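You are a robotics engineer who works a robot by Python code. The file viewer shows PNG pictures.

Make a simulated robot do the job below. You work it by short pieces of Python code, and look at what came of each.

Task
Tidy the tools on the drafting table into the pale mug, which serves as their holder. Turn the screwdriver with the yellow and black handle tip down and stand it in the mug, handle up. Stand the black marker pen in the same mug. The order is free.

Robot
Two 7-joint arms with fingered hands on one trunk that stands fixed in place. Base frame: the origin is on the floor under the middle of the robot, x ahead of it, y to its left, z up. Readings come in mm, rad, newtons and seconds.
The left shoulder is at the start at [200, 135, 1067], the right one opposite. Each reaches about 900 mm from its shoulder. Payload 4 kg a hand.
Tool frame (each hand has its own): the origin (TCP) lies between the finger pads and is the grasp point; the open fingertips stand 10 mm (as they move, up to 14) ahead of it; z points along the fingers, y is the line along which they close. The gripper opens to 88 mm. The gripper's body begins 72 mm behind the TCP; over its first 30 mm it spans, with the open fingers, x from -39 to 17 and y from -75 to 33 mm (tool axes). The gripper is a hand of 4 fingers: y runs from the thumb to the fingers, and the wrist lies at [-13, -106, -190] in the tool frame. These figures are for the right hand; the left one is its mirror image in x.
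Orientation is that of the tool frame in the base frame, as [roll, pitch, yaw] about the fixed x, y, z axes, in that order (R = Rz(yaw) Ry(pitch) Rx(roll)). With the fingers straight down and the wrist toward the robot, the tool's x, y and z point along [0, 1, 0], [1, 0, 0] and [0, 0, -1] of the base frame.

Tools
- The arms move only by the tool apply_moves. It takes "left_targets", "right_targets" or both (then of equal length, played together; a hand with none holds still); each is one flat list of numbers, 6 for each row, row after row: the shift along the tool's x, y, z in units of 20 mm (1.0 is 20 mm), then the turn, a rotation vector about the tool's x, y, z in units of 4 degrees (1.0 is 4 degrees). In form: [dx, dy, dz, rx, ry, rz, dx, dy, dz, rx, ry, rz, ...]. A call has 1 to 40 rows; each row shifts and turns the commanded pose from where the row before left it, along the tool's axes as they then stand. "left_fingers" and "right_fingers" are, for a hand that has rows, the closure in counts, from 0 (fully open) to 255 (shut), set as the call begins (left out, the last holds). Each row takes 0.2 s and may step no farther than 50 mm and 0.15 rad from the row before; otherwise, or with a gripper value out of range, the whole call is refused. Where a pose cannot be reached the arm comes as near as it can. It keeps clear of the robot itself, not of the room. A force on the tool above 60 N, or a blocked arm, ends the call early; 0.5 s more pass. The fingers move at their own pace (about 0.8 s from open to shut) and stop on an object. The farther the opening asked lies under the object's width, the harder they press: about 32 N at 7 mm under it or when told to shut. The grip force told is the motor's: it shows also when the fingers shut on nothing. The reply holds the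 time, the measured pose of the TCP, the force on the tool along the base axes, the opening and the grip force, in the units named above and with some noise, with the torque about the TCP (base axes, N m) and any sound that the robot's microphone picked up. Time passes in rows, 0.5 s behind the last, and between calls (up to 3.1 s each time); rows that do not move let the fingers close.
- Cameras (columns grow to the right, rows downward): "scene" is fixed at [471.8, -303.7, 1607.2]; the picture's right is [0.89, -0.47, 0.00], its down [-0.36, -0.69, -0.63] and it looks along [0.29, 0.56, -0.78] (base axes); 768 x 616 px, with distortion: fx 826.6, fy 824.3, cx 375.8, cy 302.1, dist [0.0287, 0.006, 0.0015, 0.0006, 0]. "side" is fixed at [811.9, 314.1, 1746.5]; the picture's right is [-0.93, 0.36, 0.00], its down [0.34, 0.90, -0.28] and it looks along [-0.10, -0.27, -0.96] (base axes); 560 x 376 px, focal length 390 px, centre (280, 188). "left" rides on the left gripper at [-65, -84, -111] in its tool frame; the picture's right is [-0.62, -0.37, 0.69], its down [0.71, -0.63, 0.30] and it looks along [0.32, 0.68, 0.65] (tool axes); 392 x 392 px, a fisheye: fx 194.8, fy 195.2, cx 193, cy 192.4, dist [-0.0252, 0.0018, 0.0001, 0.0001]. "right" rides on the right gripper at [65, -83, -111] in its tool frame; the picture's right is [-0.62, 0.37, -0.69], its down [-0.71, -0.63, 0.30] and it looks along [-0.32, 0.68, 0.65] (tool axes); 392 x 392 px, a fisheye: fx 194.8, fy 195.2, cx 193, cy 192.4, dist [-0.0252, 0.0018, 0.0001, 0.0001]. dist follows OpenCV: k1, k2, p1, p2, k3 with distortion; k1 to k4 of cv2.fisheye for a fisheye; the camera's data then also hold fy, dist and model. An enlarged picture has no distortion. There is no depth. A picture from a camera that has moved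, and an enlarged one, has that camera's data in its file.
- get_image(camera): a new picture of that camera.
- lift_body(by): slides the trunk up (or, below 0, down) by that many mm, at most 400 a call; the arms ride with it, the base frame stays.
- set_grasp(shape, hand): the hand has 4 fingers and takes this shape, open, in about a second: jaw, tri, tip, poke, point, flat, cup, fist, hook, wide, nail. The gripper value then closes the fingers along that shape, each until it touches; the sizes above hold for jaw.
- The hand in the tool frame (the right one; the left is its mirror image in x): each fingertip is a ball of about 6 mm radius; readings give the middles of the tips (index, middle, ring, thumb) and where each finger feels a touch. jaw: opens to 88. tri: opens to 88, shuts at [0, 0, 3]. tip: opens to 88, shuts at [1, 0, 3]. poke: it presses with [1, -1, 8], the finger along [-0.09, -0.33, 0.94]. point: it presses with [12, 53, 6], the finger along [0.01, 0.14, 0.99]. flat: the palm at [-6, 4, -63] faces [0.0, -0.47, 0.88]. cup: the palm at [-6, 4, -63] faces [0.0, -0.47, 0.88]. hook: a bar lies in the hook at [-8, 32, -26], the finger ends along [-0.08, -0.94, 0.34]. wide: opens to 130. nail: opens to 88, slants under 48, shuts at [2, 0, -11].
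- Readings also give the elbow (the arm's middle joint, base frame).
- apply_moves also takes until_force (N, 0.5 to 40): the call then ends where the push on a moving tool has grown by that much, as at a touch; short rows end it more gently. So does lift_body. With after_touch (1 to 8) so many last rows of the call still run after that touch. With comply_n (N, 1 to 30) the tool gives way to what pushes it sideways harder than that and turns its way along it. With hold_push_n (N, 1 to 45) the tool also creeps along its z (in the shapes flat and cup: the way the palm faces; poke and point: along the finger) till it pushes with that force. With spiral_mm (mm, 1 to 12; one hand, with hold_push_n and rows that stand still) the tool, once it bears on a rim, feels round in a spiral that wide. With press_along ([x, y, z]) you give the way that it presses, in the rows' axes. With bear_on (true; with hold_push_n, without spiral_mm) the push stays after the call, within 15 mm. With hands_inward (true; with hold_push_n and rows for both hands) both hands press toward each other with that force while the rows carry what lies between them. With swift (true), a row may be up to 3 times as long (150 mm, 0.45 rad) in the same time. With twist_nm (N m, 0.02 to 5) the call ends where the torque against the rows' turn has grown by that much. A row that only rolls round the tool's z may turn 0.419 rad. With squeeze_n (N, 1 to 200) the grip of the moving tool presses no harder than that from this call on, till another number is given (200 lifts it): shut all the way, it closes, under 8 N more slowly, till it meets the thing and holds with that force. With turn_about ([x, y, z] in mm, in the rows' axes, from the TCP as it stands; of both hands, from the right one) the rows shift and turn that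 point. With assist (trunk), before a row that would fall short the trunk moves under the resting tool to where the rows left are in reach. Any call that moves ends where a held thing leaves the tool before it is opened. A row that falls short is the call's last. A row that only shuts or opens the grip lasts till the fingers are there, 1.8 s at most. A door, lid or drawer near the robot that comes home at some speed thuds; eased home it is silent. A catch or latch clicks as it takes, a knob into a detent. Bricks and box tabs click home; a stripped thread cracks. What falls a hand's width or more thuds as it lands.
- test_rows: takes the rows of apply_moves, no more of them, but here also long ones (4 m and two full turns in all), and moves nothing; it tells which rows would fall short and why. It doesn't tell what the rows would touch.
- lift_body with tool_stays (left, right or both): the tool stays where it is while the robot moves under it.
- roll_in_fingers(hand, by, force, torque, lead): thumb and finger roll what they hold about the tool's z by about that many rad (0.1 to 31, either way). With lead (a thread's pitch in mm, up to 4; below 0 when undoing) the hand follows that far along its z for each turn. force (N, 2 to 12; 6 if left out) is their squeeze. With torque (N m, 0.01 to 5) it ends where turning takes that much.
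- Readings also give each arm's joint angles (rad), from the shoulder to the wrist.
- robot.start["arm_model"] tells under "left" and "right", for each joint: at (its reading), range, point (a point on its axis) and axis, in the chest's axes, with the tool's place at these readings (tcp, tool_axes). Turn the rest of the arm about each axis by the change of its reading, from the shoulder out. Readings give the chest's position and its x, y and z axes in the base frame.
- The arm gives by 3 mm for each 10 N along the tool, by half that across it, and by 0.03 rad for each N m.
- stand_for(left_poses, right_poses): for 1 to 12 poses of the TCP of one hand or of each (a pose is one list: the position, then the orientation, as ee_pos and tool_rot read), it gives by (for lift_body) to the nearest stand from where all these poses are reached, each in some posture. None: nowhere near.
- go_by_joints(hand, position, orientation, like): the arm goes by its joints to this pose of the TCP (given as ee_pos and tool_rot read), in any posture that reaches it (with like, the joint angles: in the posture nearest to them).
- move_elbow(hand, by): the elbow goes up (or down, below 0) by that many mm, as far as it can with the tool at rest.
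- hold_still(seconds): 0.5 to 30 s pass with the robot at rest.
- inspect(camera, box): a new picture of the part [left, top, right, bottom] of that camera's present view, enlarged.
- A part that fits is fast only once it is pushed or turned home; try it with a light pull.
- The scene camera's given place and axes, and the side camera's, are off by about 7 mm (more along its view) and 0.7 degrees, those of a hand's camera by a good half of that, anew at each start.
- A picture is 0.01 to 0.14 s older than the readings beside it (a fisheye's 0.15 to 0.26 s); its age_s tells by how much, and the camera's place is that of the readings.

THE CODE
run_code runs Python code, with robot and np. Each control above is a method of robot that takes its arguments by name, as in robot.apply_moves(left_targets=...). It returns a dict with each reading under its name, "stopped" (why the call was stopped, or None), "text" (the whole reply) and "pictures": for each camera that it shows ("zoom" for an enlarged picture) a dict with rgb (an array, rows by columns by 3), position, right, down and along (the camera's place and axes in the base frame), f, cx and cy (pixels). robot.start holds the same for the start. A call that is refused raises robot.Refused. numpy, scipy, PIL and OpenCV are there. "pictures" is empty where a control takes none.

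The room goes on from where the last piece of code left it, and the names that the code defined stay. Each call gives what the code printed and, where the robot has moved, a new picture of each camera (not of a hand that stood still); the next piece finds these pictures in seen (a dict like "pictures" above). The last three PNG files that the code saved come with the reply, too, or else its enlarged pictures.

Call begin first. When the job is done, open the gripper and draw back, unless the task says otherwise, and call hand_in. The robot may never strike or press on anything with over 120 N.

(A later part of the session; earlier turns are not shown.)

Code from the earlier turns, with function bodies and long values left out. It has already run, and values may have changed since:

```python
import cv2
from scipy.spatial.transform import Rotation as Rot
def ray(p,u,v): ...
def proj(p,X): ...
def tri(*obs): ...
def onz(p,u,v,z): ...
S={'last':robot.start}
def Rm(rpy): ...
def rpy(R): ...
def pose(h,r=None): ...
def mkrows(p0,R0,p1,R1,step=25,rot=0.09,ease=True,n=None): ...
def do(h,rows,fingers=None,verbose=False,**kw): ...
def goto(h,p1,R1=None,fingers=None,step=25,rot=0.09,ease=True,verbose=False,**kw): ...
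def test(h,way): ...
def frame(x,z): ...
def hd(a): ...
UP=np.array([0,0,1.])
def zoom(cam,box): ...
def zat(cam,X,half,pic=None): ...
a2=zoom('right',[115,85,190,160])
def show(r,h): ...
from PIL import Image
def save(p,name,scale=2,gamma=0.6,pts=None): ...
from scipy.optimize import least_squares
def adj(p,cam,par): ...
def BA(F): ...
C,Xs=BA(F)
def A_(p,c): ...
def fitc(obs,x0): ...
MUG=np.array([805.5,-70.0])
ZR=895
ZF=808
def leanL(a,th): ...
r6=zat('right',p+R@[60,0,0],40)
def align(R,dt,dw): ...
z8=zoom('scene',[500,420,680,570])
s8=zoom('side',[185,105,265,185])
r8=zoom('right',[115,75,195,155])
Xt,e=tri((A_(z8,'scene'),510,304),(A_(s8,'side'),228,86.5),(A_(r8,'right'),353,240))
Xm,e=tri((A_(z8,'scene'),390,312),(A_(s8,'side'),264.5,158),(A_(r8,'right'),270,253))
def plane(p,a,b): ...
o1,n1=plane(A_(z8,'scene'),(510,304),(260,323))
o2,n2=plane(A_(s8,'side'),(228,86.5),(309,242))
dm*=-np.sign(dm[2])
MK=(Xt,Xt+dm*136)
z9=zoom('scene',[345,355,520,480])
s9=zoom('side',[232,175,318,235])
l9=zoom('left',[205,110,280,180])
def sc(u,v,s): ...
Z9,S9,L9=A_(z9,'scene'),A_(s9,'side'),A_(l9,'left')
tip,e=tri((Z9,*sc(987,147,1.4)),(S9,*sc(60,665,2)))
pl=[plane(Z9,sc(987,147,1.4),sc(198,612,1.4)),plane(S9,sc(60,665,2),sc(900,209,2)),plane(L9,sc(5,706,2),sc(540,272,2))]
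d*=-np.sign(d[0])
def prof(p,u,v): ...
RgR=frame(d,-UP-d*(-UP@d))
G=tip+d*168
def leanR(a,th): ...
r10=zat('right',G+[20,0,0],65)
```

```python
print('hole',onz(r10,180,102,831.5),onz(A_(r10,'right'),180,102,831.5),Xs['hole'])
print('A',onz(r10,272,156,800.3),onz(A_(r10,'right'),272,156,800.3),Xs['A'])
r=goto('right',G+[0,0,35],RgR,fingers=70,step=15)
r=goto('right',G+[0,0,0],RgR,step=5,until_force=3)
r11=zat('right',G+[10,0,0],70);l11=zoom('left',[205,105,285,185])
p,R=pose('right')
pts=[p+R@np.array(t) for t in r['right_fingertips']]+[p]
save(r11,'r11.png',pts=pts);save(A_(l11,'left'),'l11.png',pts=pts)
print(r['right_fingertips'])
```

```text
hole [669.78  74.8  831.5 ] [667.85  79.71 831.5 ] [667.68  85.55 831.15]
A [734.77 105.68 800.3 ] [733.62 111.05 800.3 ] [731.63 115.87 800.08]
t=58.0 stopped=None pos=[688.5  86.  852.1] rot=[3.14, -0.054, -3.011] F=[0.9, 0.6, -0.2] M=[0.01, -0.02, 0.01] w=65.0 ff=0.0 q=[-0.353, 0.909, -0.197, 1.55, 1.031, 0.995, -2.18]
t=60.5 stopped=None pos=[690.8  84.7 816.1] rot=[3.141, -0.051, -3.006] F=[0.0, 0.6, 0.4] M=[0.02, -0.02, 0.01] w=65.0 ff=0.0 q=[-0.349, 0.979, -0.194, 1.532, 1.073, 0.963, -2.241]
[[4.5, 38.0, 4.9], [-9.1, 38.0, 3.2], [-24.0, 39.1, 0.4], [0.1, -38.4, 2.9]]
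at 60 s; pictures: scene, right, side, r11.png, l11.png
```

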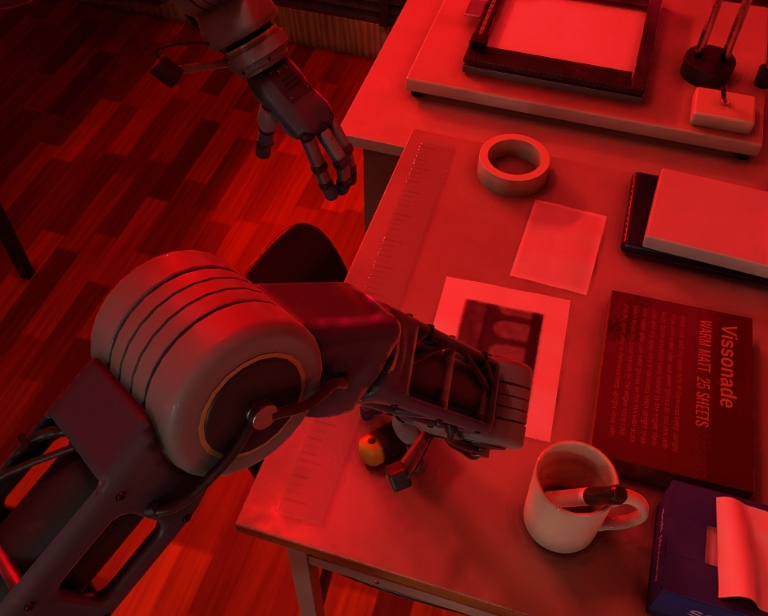

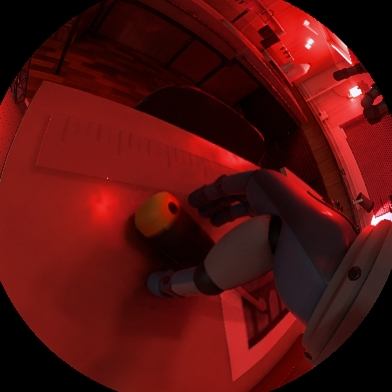

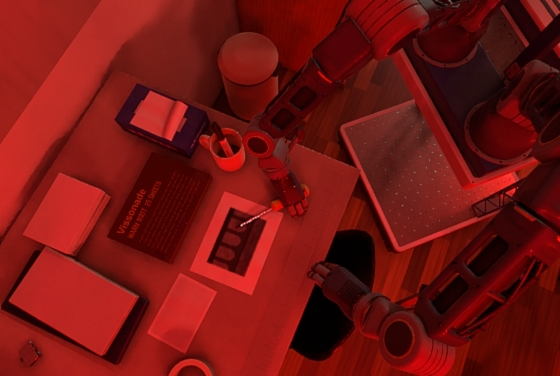

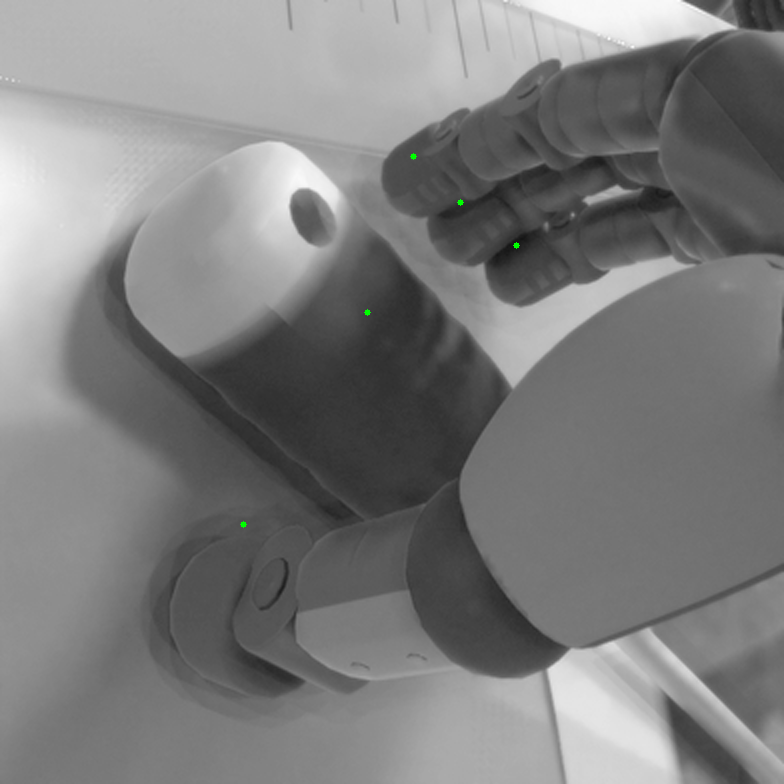

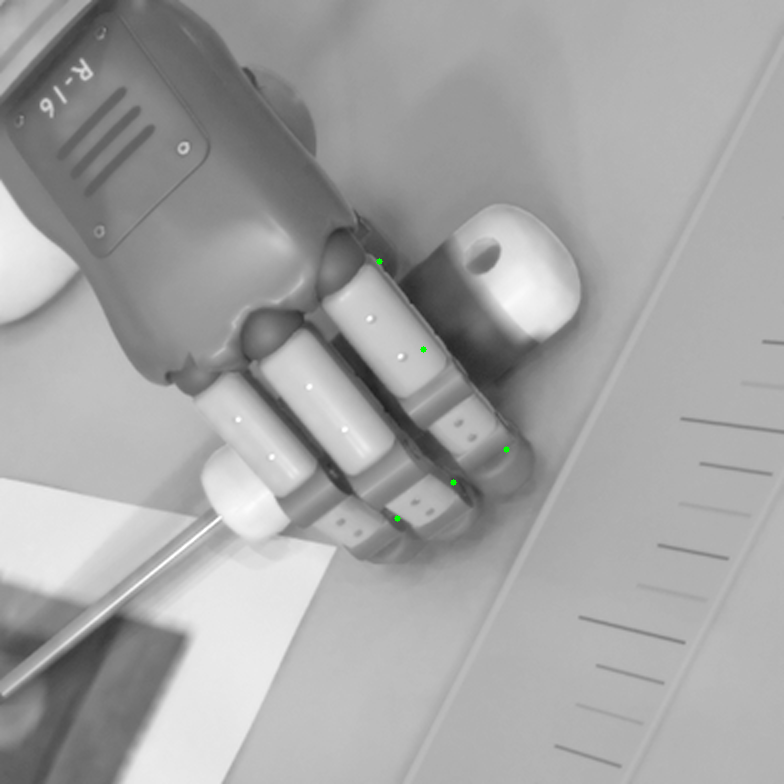

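```python
tipsW=[p+R@np.array(t) for t in r['right_fingertips']]
obsR=[(r10,180,102,Xs['hole'],1.5),(r10,272,156,Xs['A'],1.5),(a2,104,128,Xs['B'],2),(r11,*sc(313,216,2),Xs['hole'],1.5),
      (r11,*sc(410,185,2),tipsW[0],1.2),(r11,*sc(458,236,2),tipsW[1],1.2),(r11,*sc(515,277,2),tipsW[2],1.2),(r8,353,240,Xt,2),(r6,*sc(268,424,2),None,0)]
def res(x):
    out=list(x[:3]/4)+list(x[3:]/np.radians(.4))
    for pp,u,v,X,s in obsR:
        if X is None: continue
        o,w=ray(adj(pp,'right',x),u,v);out+=list(((X-o)-w*((X-o)@w))/s)
    return out
s=least_squares(res,np.zeros(6),x_scale=[1,1,1,.002,.002,.002]);print(s.x[:3],np.degrees(s.x[3:]));print(np.array(s.fun[6:]).reshape(-1,3))
C['right']=s.x
R11=A_(r11,'right')
# handle axis from its two silhouette lines
o,nA=plane(R11,sc(185,360,2),sc(360,517,2));o,nB=plane(R11,sc(385,240,2),sc(510,388,2))
if nA@nB<0:nB=-nB
n=(nA+nB)/np.linalg.norm(nA+nB)
yy=-((p-o)@n)/(R[:,1]@n);print('axis offset along tool y at z_t=0:',yy)
print('hole in tool',R.T@(onz(R11,*sc(313,216,2),831.5)-p))
save(R11,'r11.png',pts=tipsW+[p,tip+d*168,tip+d*203])
```

```text
[ 1.43 -4.34  6.74] [0.59 0.05 0.07]
[[ 0.36  1.14  0.54]
 [ 0.13  0.57  0.35]
 [ 0.11  0.39  0.27]
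 [ 0.64  0.69  0.74]
 [-0.13 -0.7  -0.77]
 [-0.46 -0.2  -0.43]
 [ 0.01 -0.49 -0.54]
 [ 0.08  0.31  0.13]]
axis offset along tool y at z_t=0: -1.1271378967369234
hole in tool [ 25.16   1.92 -14.13]
at 60 s; pictures: r11.png
```

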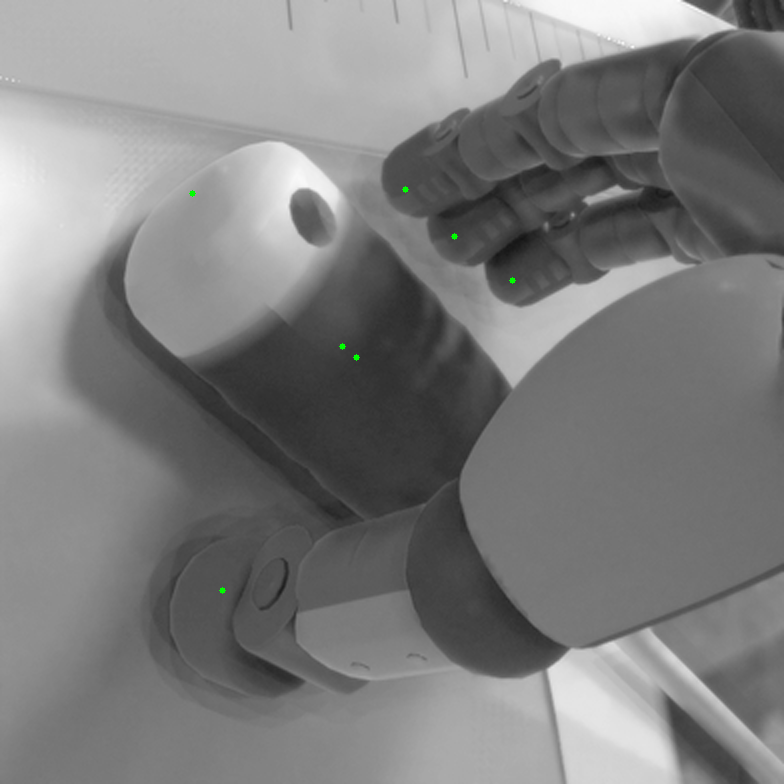

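```python
r=do('right',[[1.5/20,0,1/20,0,0,0],[1.5/20,0,1/20,0,0,0],[0]*6],fingers=130)
r=do('right',np.zeros((5,6)),fingers=255,squeeze_n=22)
print(r['right_fingertips'])
r12=zat('right',G+[10,0,0],70)
save(r12,'r12.png')
```

```text
t=61.5 stopped=None pos=[687.4  86.5 813.2] rot=[3.141, -0.051, -3.006] F=[0.2, 0.1, 0.1] M=[0.05, -0.02, 0.02] w=35.7 ff=0.0 q=[-0.347, 0.977, -0.188, 1.546, 1.079, 0.955, -2.253]
   | right_touch: [[4.4, 20.8, 1.8], -, -, [1.4, -11.1, -0.9]]
t=63.8 stopped=None pos=[687.4  86.5 813. ] rot=[-3.14, -0.05, -3.004] F=[0.3, -0.2, 0.2] M=[0.0, 0.02, -0.01] w=22.8 ff=21.5 q=[-0.347, 0.979, -0.188, 1.546, 1.079, 0.955, -2.253]
   | left_mean force: [-0.09, 0.09, -0.04]
   | right_mean force: [-0.01, 0.2, -0.15]
   | right_touch: [[4.7, 15.2, 1.6], [-9.6, 12.9, 3.1], [-22.6, 11.9, -0.8], [2.2, -17.0, -0.4]]
[[4.8, 17.0, 3.3], [-10.3, 15.6, 3.4], [-22.9, 14.1, -0.5], [3.2, -19.4, 1.2]]
at 64 s; pictures: scene, right, side, r12.png
```

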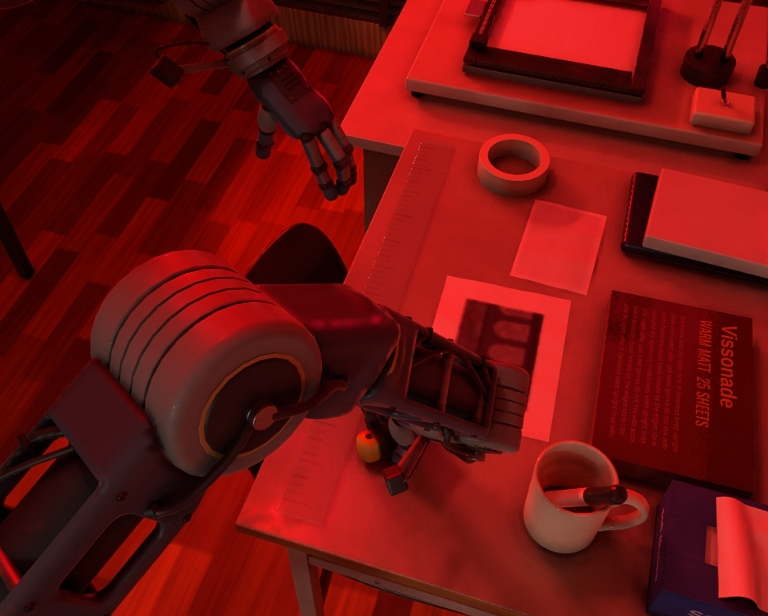

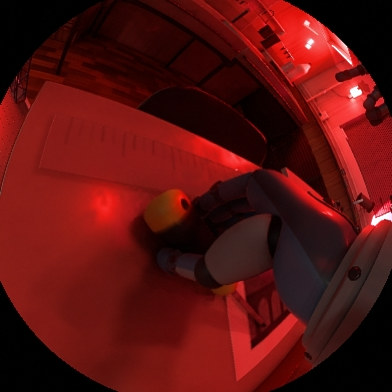

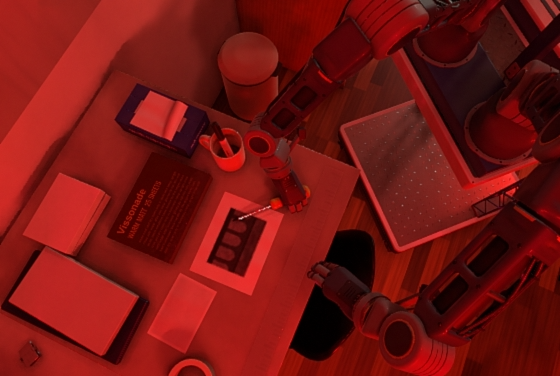

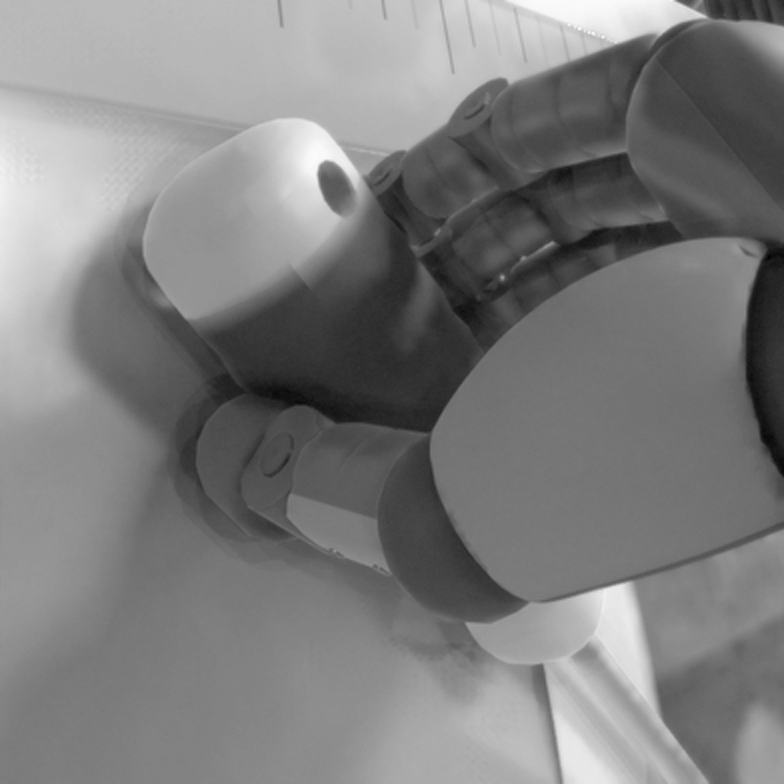

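```python
p,R=pose('right')
rows=mkrows(p,R,p+[0,0,35],R,step=6)
r=do('right',np.r_[rows,np.zeros((4,6))])
print(r['right_fingertips'])
r13=zoom('right',[130,175,290,335]);l13=zoom('left',[190,95,285,190]);s13=zoom('side',[228,165,325,240])
save(r13,'r13.png');save(l13,'l13.png');save(s13,'s13.png')
```

```text
t=66.3 stopped=None pos=[687.6  86.8 847.2] rot=[-3.14, -0.05, -3.004] F=[-0.4, -0.2, -1.7] M=[0.01, 0.04, 0.0] w=22.8 ff=21.7 q=[-0.356, 0.909, -0.199, 1.557, 1.038, 0.99, -2.196]
   | left_mean force: [-0.01, 0.1, 0.04]
   | right_mean force: [0.02, 0.37, -0.91]
   | right_touch: [[5.3, 13.2, 1.0], [-8.0, 13.8, 2.8], [-22.8, 13.3, -1.7], [-0.7, -18.1, -1.3]]
[[4.9, 17.3, 1.8], [-8.3, 16.5, 3.2], [-23.4, 17.2, 0.4], [-0.6, -19.6, 2.4]]
at 66 s; pictures: scene, right, side, r13.png, l13.png, s13.png
```

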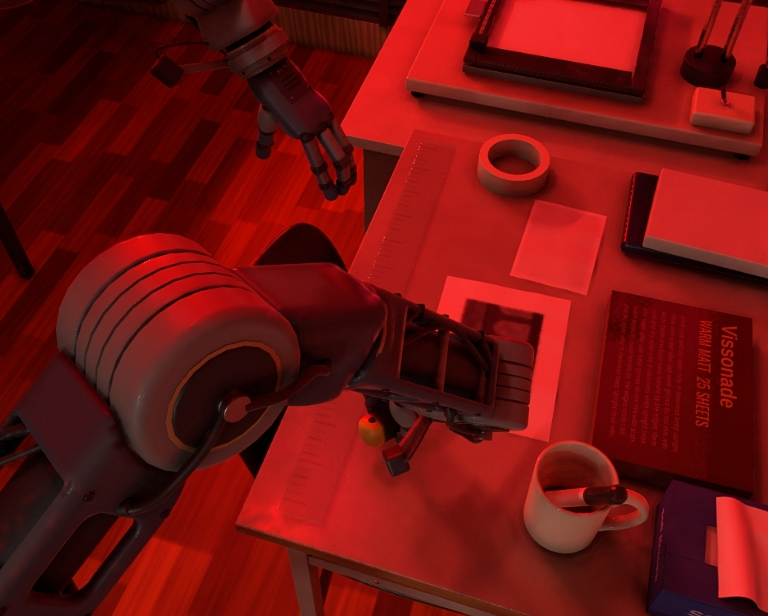

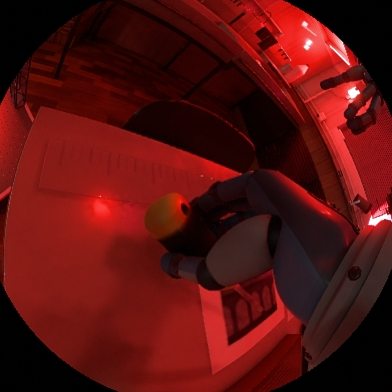

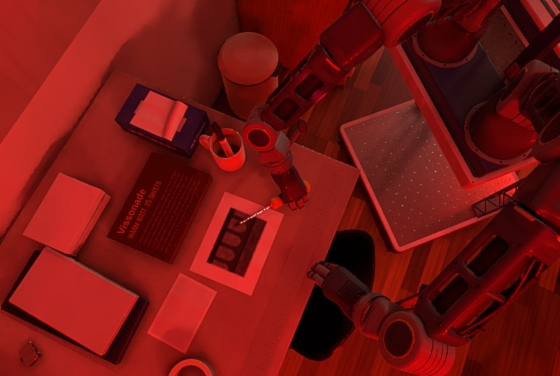

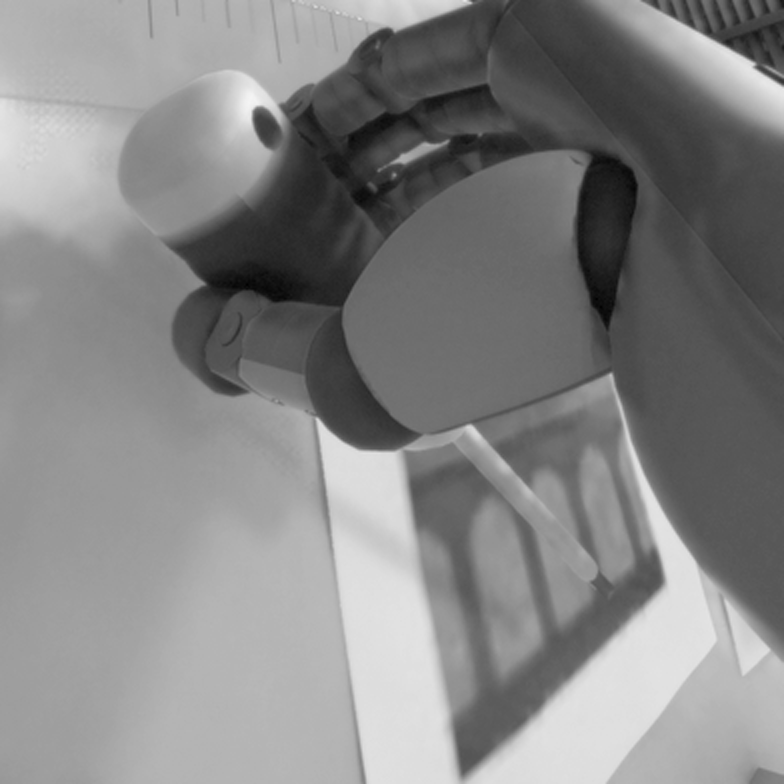

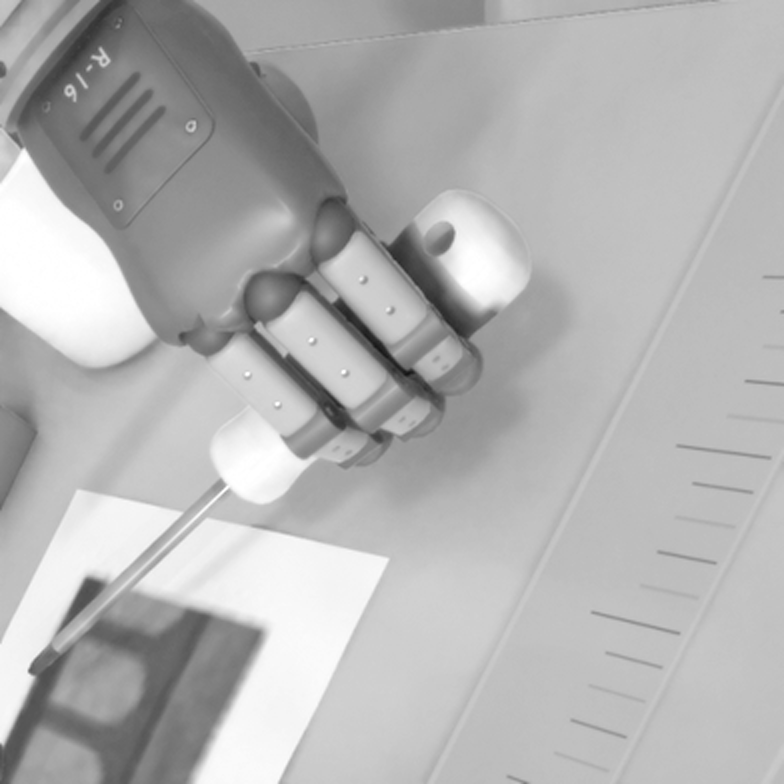

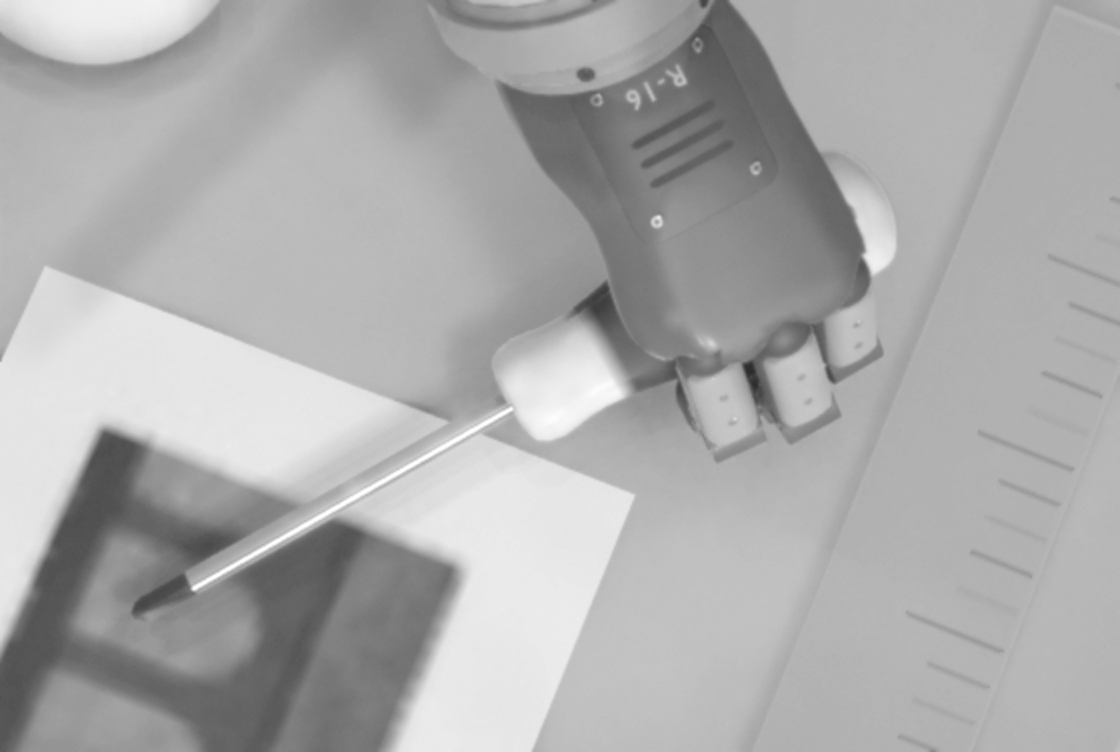

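```python
p,R=pose('right')
X,e=tri((A_(s13,'side'),*sc(133,612,2)),(A_(l13,'left'),*sc(30,672,2)),(A_(r13,'right'),*sc(612,595,2)));print('tip',X,e,R.T@(X-p))
X2,e=tri((A_(s13,'side'),*sc(512,411,2)),(A_(l13,'left'),*sc(226,485,2)));print('root',X2,e,R.T@(X2-p))
X3,e=tri((A_(l13,'left'),*sc(440,238,2)),(A_(r13,'right'),*sc(266,127,2)));print('hole',X3,e,R.T@(X3-p))
```

```text
tip [854.26 109.85 834.  ] [1.1, 0.1, 1.1] [-168.7    -0.02    4.78]
root [755.41  99.22 849.88] [0.3, 0.3] [-68.65   2.99  -6.12]
hole [668.43  85.88 870.53] [0.6, 0.6] [ 20.26   1.68 -22.35]
at 66 s; pictures: none, as the robot has not moved
```

```python
r=robot.hold_still(seconds=3);S['last']=r;show(r,'right');print(r['right_fingertips'])
r14=zoom('right',[130,175,290,335]);l14=zoom('left',[190,95,285,190])
a=r13['rgb'][...,0].astype(float);b=r14['rgb'][...,0].astype(float)
g=lambda x:(np.clip(x/255,0,1)**.6*255).astype(np.uint8)
Image.fromarray(cv2.resize(np.stack([g(a),g(b),g(b)],-1),None,fx=2,fy=2)).save('d1.png')
a=l13['rgb'][...,0].astype(float);b=l14['rgb'][...,0].astype(float)
Image.fromarray(cv2.resize(np.stack([g(a),g(b),g(b)],-1),None,fx=2,fy=2)).save('d2.png')
```

```text
t=69.3 stopped=None pos=[687.6  86.8 847.2] rot=[-3.14, -0.05, -3.004] F=[-0.1, -0.2, -1.1] M=[0.0, 0.03, 0.01] w=22.4 ff=22.3 q=[-0.356, 0.909, -0.199, 1.557, 1.038, 0.99, -2.196]
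   | left_mean force: [-0.02, -0.14, 0.06]
   | right_mean force: [0.08, -0.2, -0.95]
   | right_touch: [[5.4, 12.5, 2.8], [-7.7, 12.6, 2.3], [-23.5, 13.2, -1.1], [0.3, -18.3, -1.2]]
[[4.9, 17.3, 1.8], [-8.3, 16.5, 3.2], [-22.4, 15.9, 0.0], [-0.6, -21.2, 2.2]]
at 69 s; pictures: scene, side, d1.png, d2.png
```

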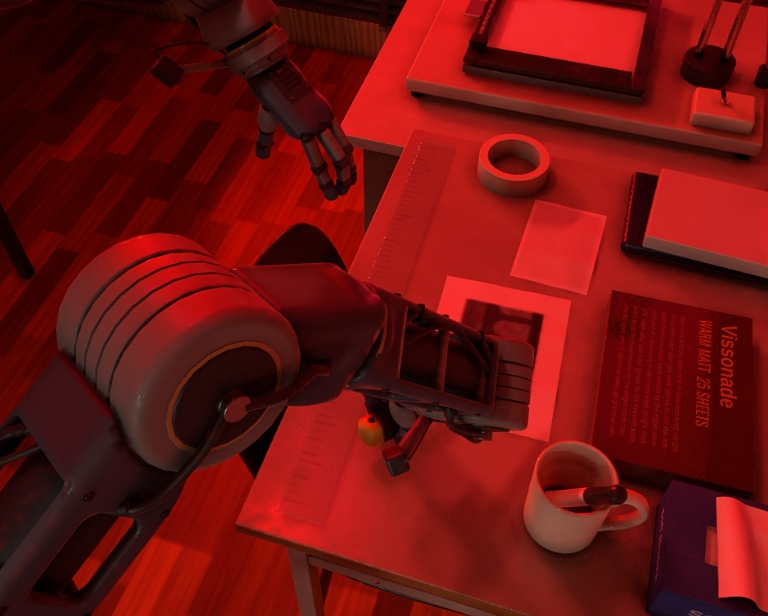

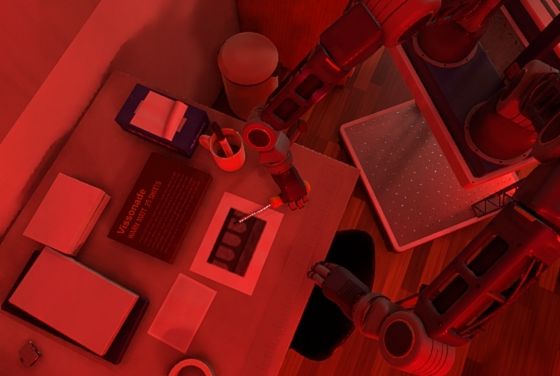

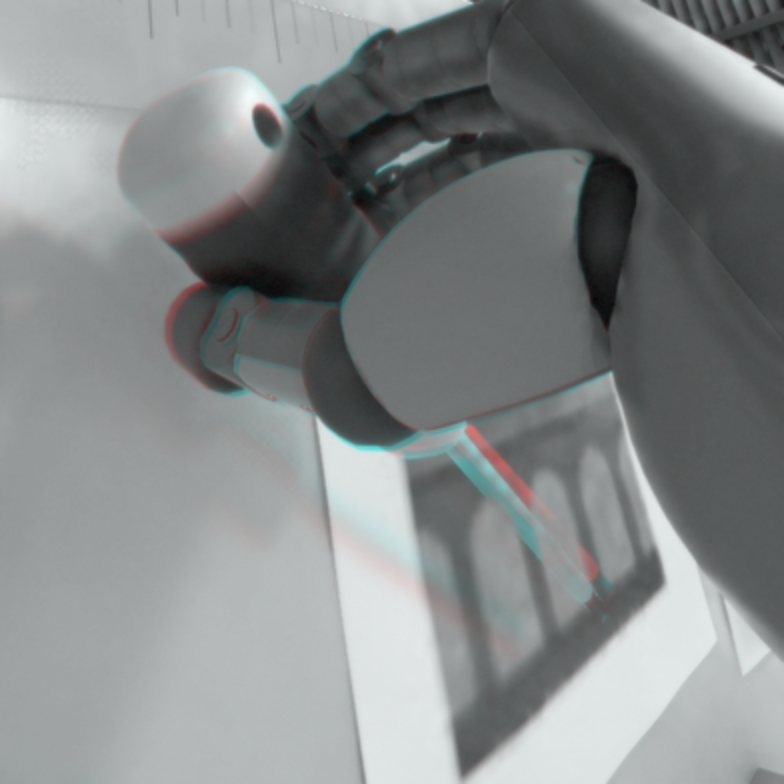

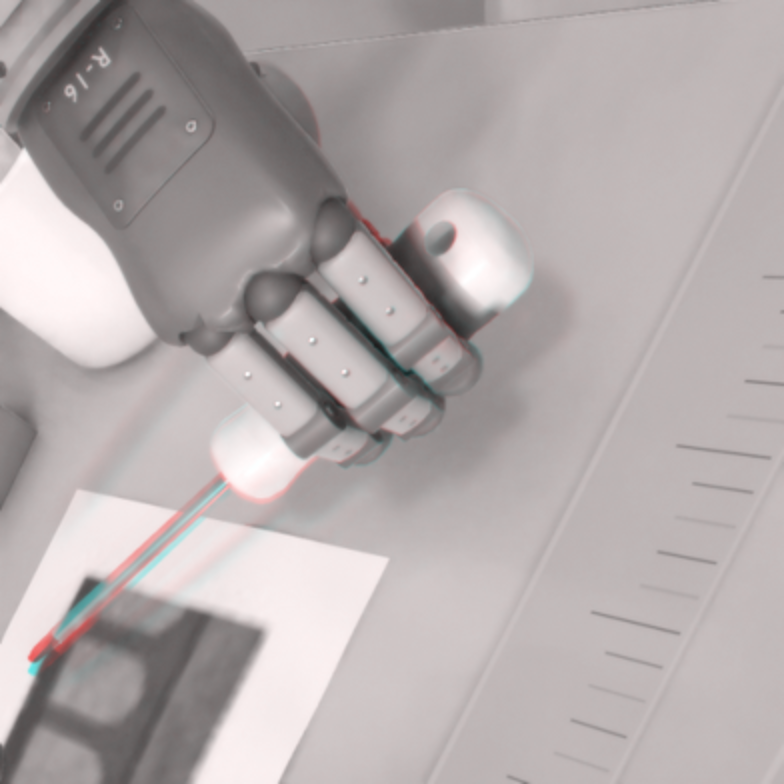

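```python
tt=np.array([-168.5,-4,4.]);ht=np.array([20,1.5,-7.4]);at=(ht-tt)/np.linalg.norm(ht-tt)
def about(h,pt,X1,R1,step=15,rot=0.07):
    p0,R0=pose(h);X0=p0+R0@pt
    rv=Rot.from_matrix(R0.T@R1).as_rotvec()
    n=int(np.ceil(1.3*max(np.linalg.norm(X1-X0)/step,np.linalg.norm(rv)/rot,0.5)))
    t=np.arange(n+1)/n
    if n>=4:t=0.5*t+0.5*(3*t**2-2*t**3)
    rows=[];pp,Rp=p0,R0
    for s in t[1:]:
        R=R0@Rot.from_rotvec(rv*s).as_matrix();p=X0+(X1-X0)*s-R@pt
        rows.append(np.r_[Rp.T@(p-pp)/20,Rot.from_matrix(Rp.T@R).as_rotvec()/np.radians(4)]);pp,Rp=p,R
    return np.array(rows)
U=hd(103);V=hd(13)
def axw(th,u=U): th=np.radians(th);return u*np.sin(th)+UP*np.cos(th)
RpR=align(leanR(100,28),at,axw(28))
rows=about('right',tt,np.array([785,55,840.]),RpR)
print(len(rows))
t=robot.test_rows(right_targets=[float(x) for x in rows.ravel()]);print(t['text'])
if 'every row is in reach' in t['text']:
    r=do('right',rows);print(r['right_fingertips'])
    p,R=pose('right');print('tip',p+R@tt)
    r15=zoom('right',[130,175,290,335]);l15=zat('left',p+R@[-70,0,0],55);s15=zat('side',p+R@[-70,0,0],50)
    pts=[p+R@tt,p+R@ht]
    save(A_(r15,'right'),'r15.png',pts=pts);save(A_(l15,'left'),'l15.png',pts=pts);save(A_(s15,'side'),'s15.png',pts=pts)
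```

```text
32
every row is in reach
right fingertips at the last pose, as now bent (base frame): [[782.0, 144.0, 990.0], [782.0, 139.0, 978.0], [785.0, 128.0, 967.0], [745.0, 134.0, 984.0]]
t=76.2 stopped=None pos=[766.7 136.7 985.8] rot=[3.054, -1.02, 1.842] F=[-0.4, 0.3, 0.0] M=[0.05, 0.0, 0.01] w=23.1 ff=22.2 q=[-0.199, 0.757, -0.042, 1.738, 1.92, 0.855, -1.288]
   | right_touch: [[5.0, 11.9, 1.7], [-8.9, 12.5, 2.4], [-22.2, 13.0, -0.8], [-1.7, -19.1, -0.7]]
[[5.0, 16.5, 1.7], [-8.0, 14.7, 2.9], [-22.4, 15.9, 0.0], [-2.0, -21.2, 2.7]]
tip [785.83  54.32 839.95]
at 76 s; pictures: scene, right, side, r15.png, l15.png, s15.png
```

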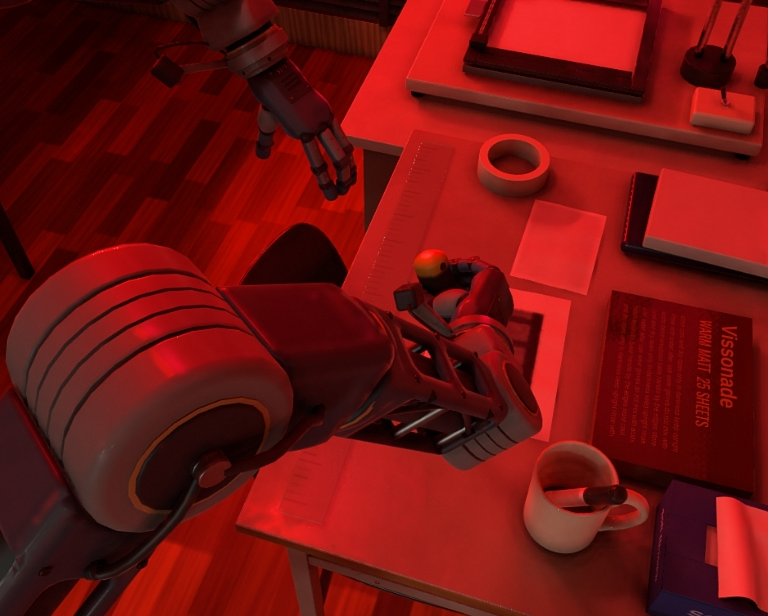

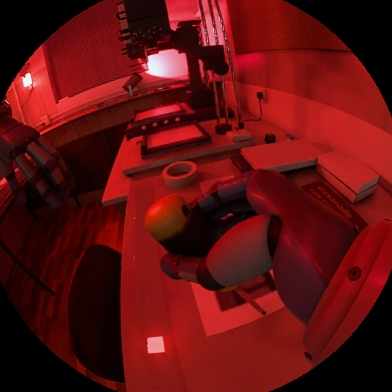

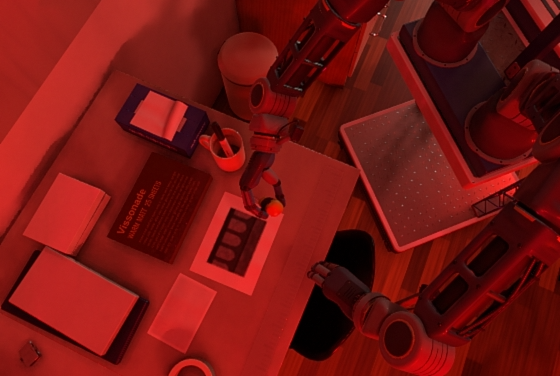

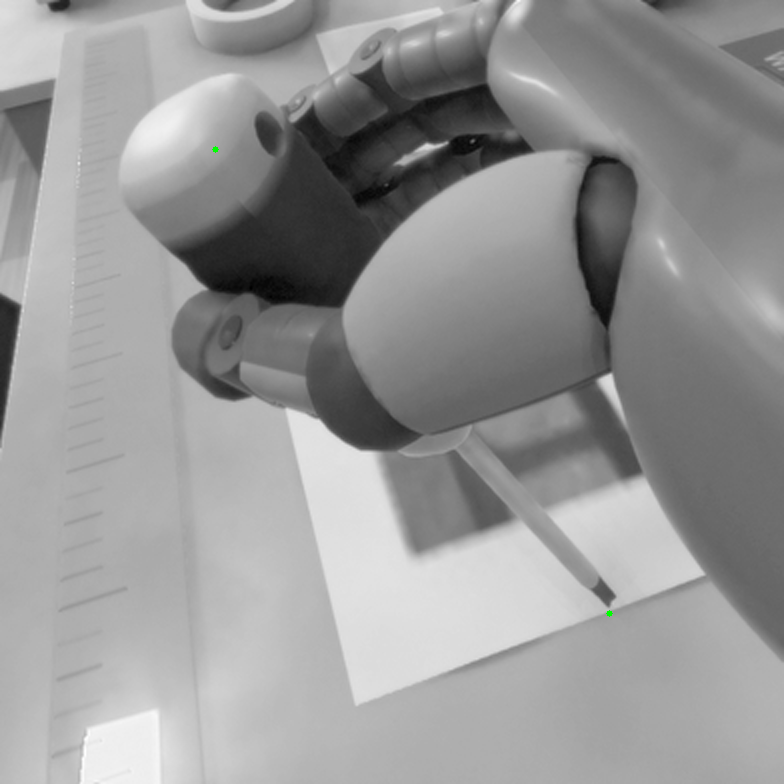

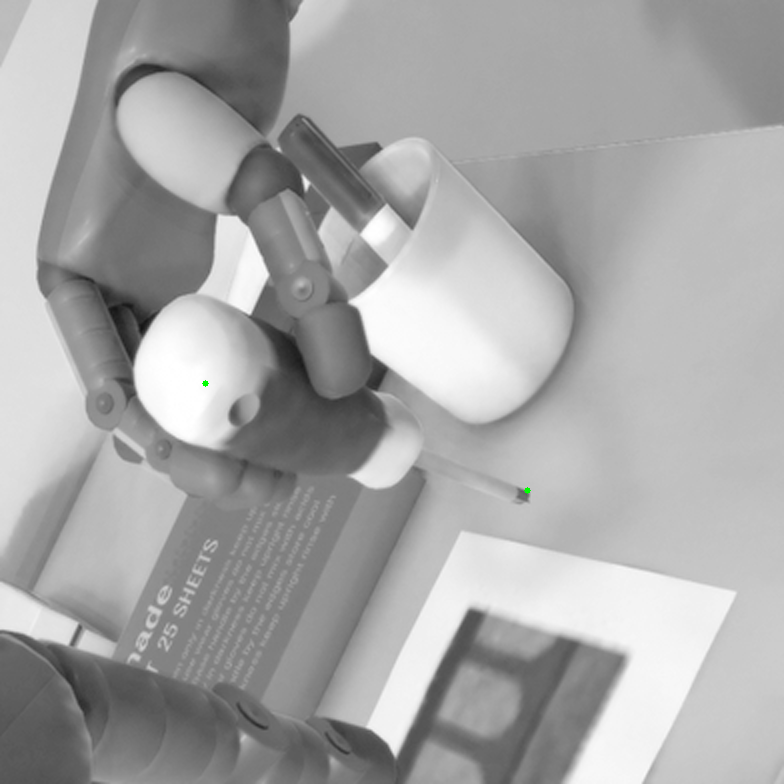

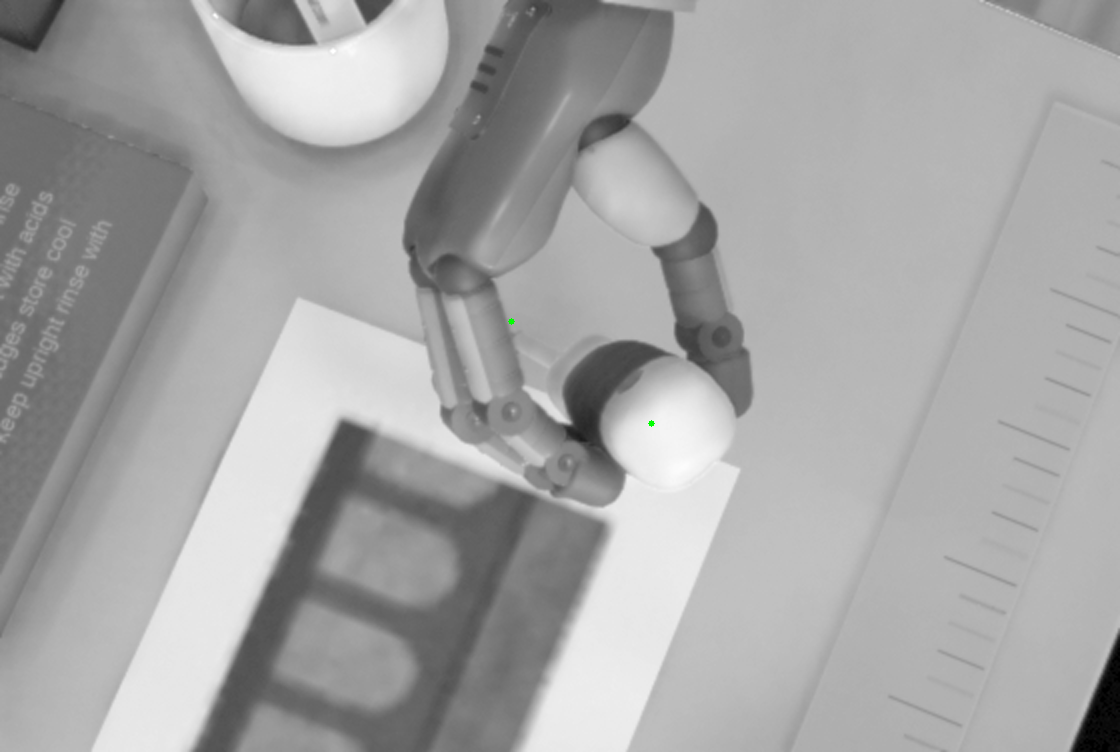

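```python
X,e=tri((A_(l15,'left'),*sc(528,498,2)),(A_(r15,'right'),*sc(613,603,2)));print('tip',X,e,R.T@(X-p))
X2,e=tri((A_(l15,'left'),*sc(200,368,2)),(A_(s15,'side'),*sc(669,424,2)),(A_(r15,'right'),*sc(200,158,2)));print('end',X2,e,R.T@(X2-p),np.linalg.norm(X2-X))
tt=R.T@(X-p);ht=R.T@(X2-p);at=(ht-tt)/np.linalg.norm(ht-tt)
RpR=align(leanR(100,28),at,axw(27))
def W(u,v,z): return np.r_[MUG+(u*U+v*V)[:2],z]
def segdist(a0,a1,b0,b1):
    s=np.linspace(0,1,200)[:,None];A=a0+(a1-a0)*s;B=b0+(b1-b0)*s
    D=np.linalg.norm(A[:,None]-B[None],axis=2);return D.min()
T1=W(-24,16,ZF+2)
print('marker uv',[( ((m[:2]-MUG)@U[:2]).round(1),((m[:2]-MUG)@V[:2]).round(1)) for m in MK])
print('axis gap',segdist(T1,T1+axw(27)*100,*MK))
E=T1+axw(27)*130;print(E)
p,R=pose('right');X=p+R@tt
r=do('right',about('right',tt,np.r_[X[:2],935],RpR))
r=do('right',about('right',tt,E,RpR))
p,R=pose('right');print('tip',p+R@tt)
def look(tag=''):
    global rr,ll
    p,R=pose('right')
    rr=zoom('right',[195,245,315,365]);ll=zoom('left',[160,70,235,145])
    pts=[p+R@tt,p+R@(tt+at*102),MK[0]]+[np.r_[MUG+35.4*hd(a)[:2],ZR] for a in range(0,360,30)]
    save(A_(rr,'right'),'rr.png',pts=pts);save(A_(ll,'left'),'ll.png',pts=pts)
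look()
```

```text
tip [789.66  53.47 835.34] [0.8, 0.8] [-173.39   -0.63    5.14]
end [ 762.63  141.86 1009.12] [1.7, 1.6, 1.7] [23.05 -1.91 -7.23] 196.8324840029795
marker uv [(np.float64(-43.9), np.float64(-0.2)), (np.float64(22.8), np.float64(0.1))]
axis gap 16.0344562739454
[813.21 -32.28 925.83]
t=78.4 stopped=None pos=[ 771.6  135.6 1086.3] rot=[3.103, -1.039, 1.791] F=[-0.6, -0.1, -1.3] M=[-0.02, -0.02, 0.04] w=23.6 ff=22.1 q=[-0.201, 0.593, -0.054, 1.667, 1.695, 0.808, -0.941]
   | right_touch: [[4.9, 11.8, 0.9], [-7.1, 12.6, 2.4], [-23.0, 11.9, -0.8], [-0.4, -18.3, -1.1]]
t=80.5 stopped=None pos=[ 796.7   48.3 1078.8] rot=[3.116, -1.032, 1.771] F=[0.8, -0.6, -0.7] M=[0.04, 0.02, -0.01] w=23.6 ff=22.0 q=[-0.063, 0.646, -0.099, 1.595, 1.585, 0.949, -0.901]
   | right_touch: [[5.3, 12.3, 0.6], [-6.6, 11.8, 2.2], [-22.8, 12.0, -1.3], [-0.8, -19.1, -0.9]]
tip [813.02 -34.65 927.33]
at 80 s; pictures: scene, right, side, rr.png, ll.png
```

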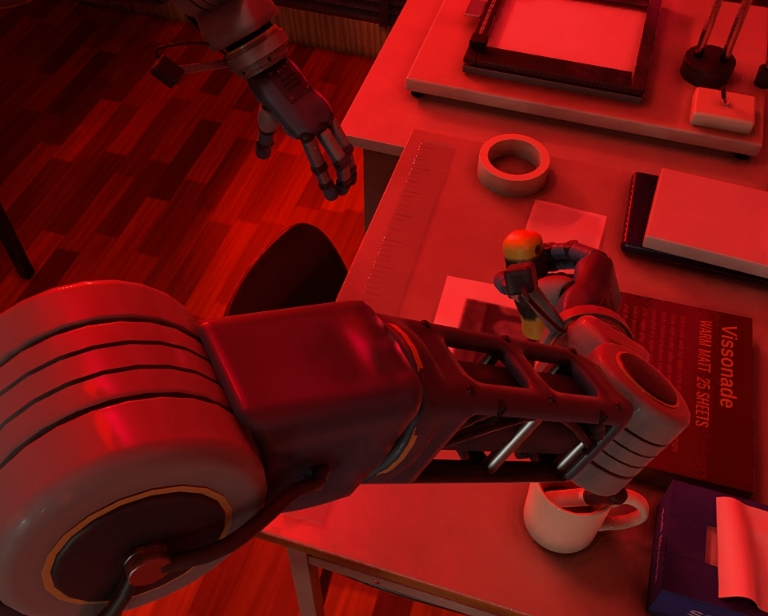

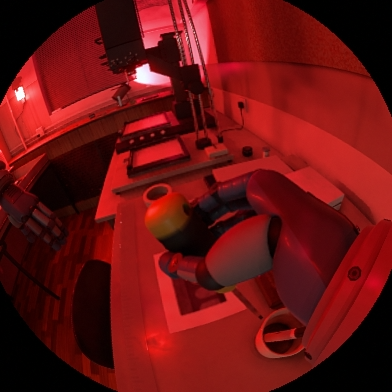

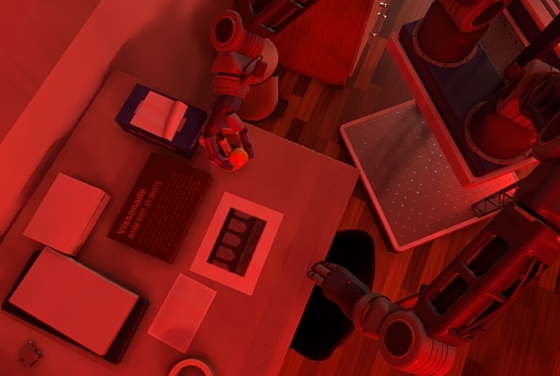

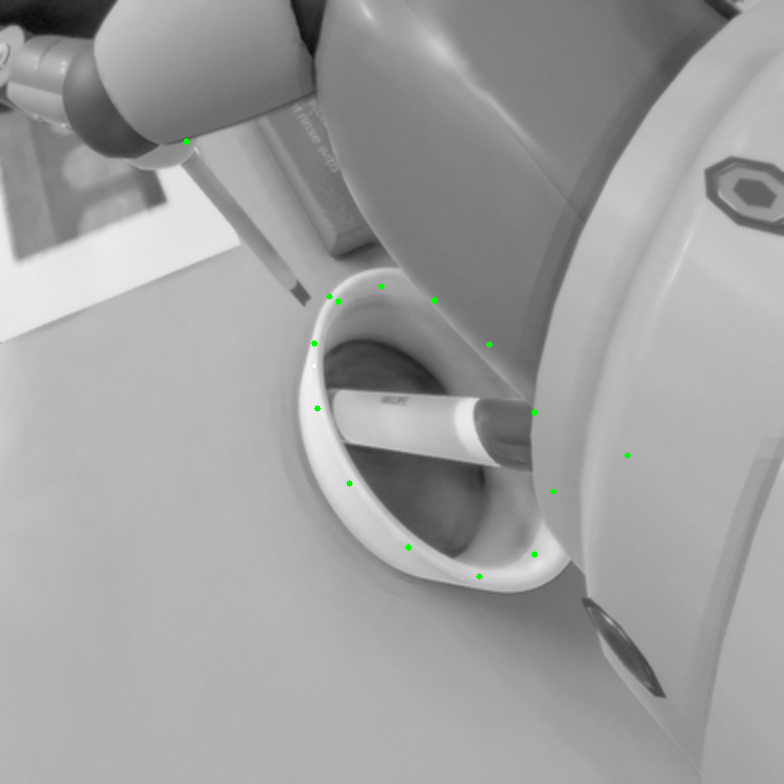

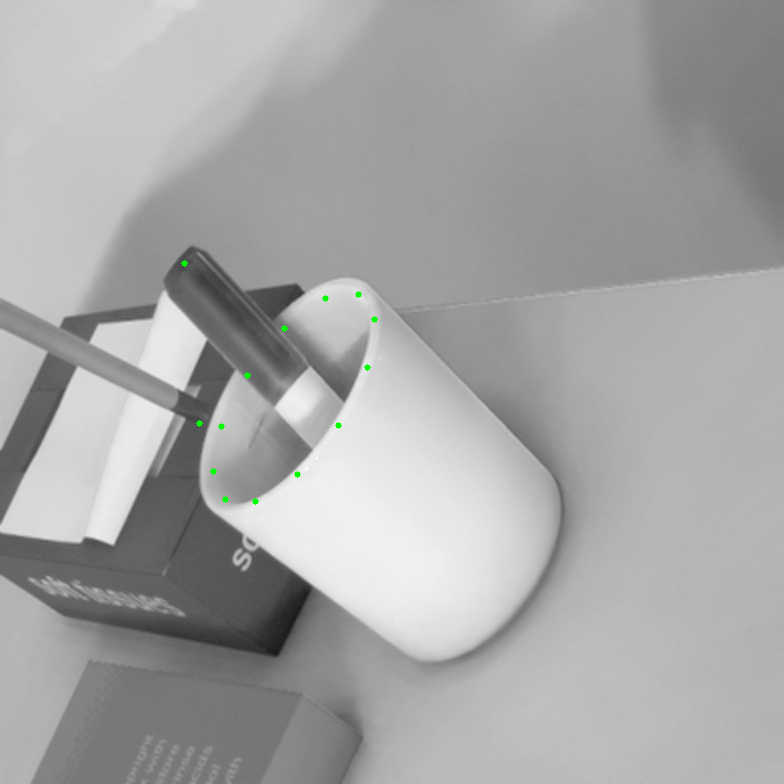

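```python
def uvz(X): return np.array([(X[:2]-MUG)@U[:2],(X[:2]-MUG)@V[:2],X[2]])
p,R=pose('right')
X,e=tri((A_(ll,'left'),*sc(208,416,2)),(A_(rr,'right'),*sc(309,303,2)));print('tip',X,e,R.T@(X-p),uvz(X),'pred',uvz(p+R@tt),proj(A_(rr,'right'),p+R@tt)*2)
o1,n1=plane(A_(ll,'left'),sc(208,416,2),sc(0,310,2));o2,n2=plane(A_(rr,'right'),sc(309,303,2),sc(190,155,2))
dd=np.cross(n1,n2);dd/=np.linalg.norm(dd);dd*=np.sign(dd[2]);print('axis u,v,z',dd@U,dd@V,dd[2],np.degrees(np.arccos(dd[2])),R.T@dd,at)
# rim as each hand camera sees it
for pp,c,pts in ((rr,'right',[(390,268),(330,290),(305,350),(299,410),(480,590),(540,583)]),(ll,'left',[(345,278),(375,300),(200,470),(212,505),(240,375)])):
    Q=np.array([onz(A_(pp,c),*sc(u,v,2),894.4) for u,v in pts])
    s=least_squares(lambda x:np.hypot(Q[:,0]-x[0],Q[:,1]-x[1])-39.9,MUG);print(c,s.x,s.fun)
```

```text
tip [806.97 -29.5  929.3 ] [0.2, 0.2] [-168.49   -5.65    9.37] [ 39.13  10.54 929.3 ] pred [ 32.75  15.28 927.33] [327.68 295.24]
axis u,v,z 0.43035483838447397 0.045980555584364514 0.9014879375716718 25.645655482996354 [ 1.    0.04 -0.09] [ 1.   -0.01 -0.06]
right [806.58 -70.25] [ 0.86 -0.97 -1.64  2.28 -0.98  0.31]
left [807.02 -71.37] [ 1.07 -1.32  1.03 -1.03 -1.28]
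at 80 s; pictures: none, as the robot has not moved
```

```python
tt=np.array([-170.5,-5.5,9.]);at=(ht-tt)/np.linalg.norm(ht-tt)
RpR=align(leanR(100,27),at,axw(27))
T1=W(-24,17,ZF+2)
r=do('right',about('right',tt,T1+axw(27)*115,RpR,step=8))
r=do('right',about('right',tt,T1+axw(27)*58,RpR,step=8))
p,R=pose('right');print('tip',uvz(p+R@tt))
look()
```

```text
t=81.5 stopped=None pos=[ 801.    42.2 1065.2] rot=[3.081, -1.016, 1.816] F=[-0.3, -0.6, -1.4] M=[-0.01, 0.03, 0.0] w=23.0 ff=22.5 q=[-0.047, 0.679, -0.094, 1.587, 1.592, 0.963, -0.958]
   | right_touch: [[5.6, 11.8, 1.8], [-7.1, 12.4, 1.6], [-23.2, 12.1, -1.2], [-0.4, -19.7, -0.9]]
t=84.0 stopped=None pos=[ 804.1   18.  1010.3] rot=[3.061, -1.021, 1.834] F=[-0.3, 0.7, -1.0] M=[0.03, -0.02, 0.03] w=22.7 ff=21.7 q=[-0.007, 0.782, -0.106, 1.592, 1.656, 1.014, -1.098]
   | right_touch: [[4.2, 11.6, 1.8], [-7.1, 12.2, 1.7], [-22.6, 12.5, -1.3], [0.4, -18.3, -0.2]]
tip [  4.88  16.62 860.01]
at 84 s; pictures: scene, right, side, rr.png, ll.png
```

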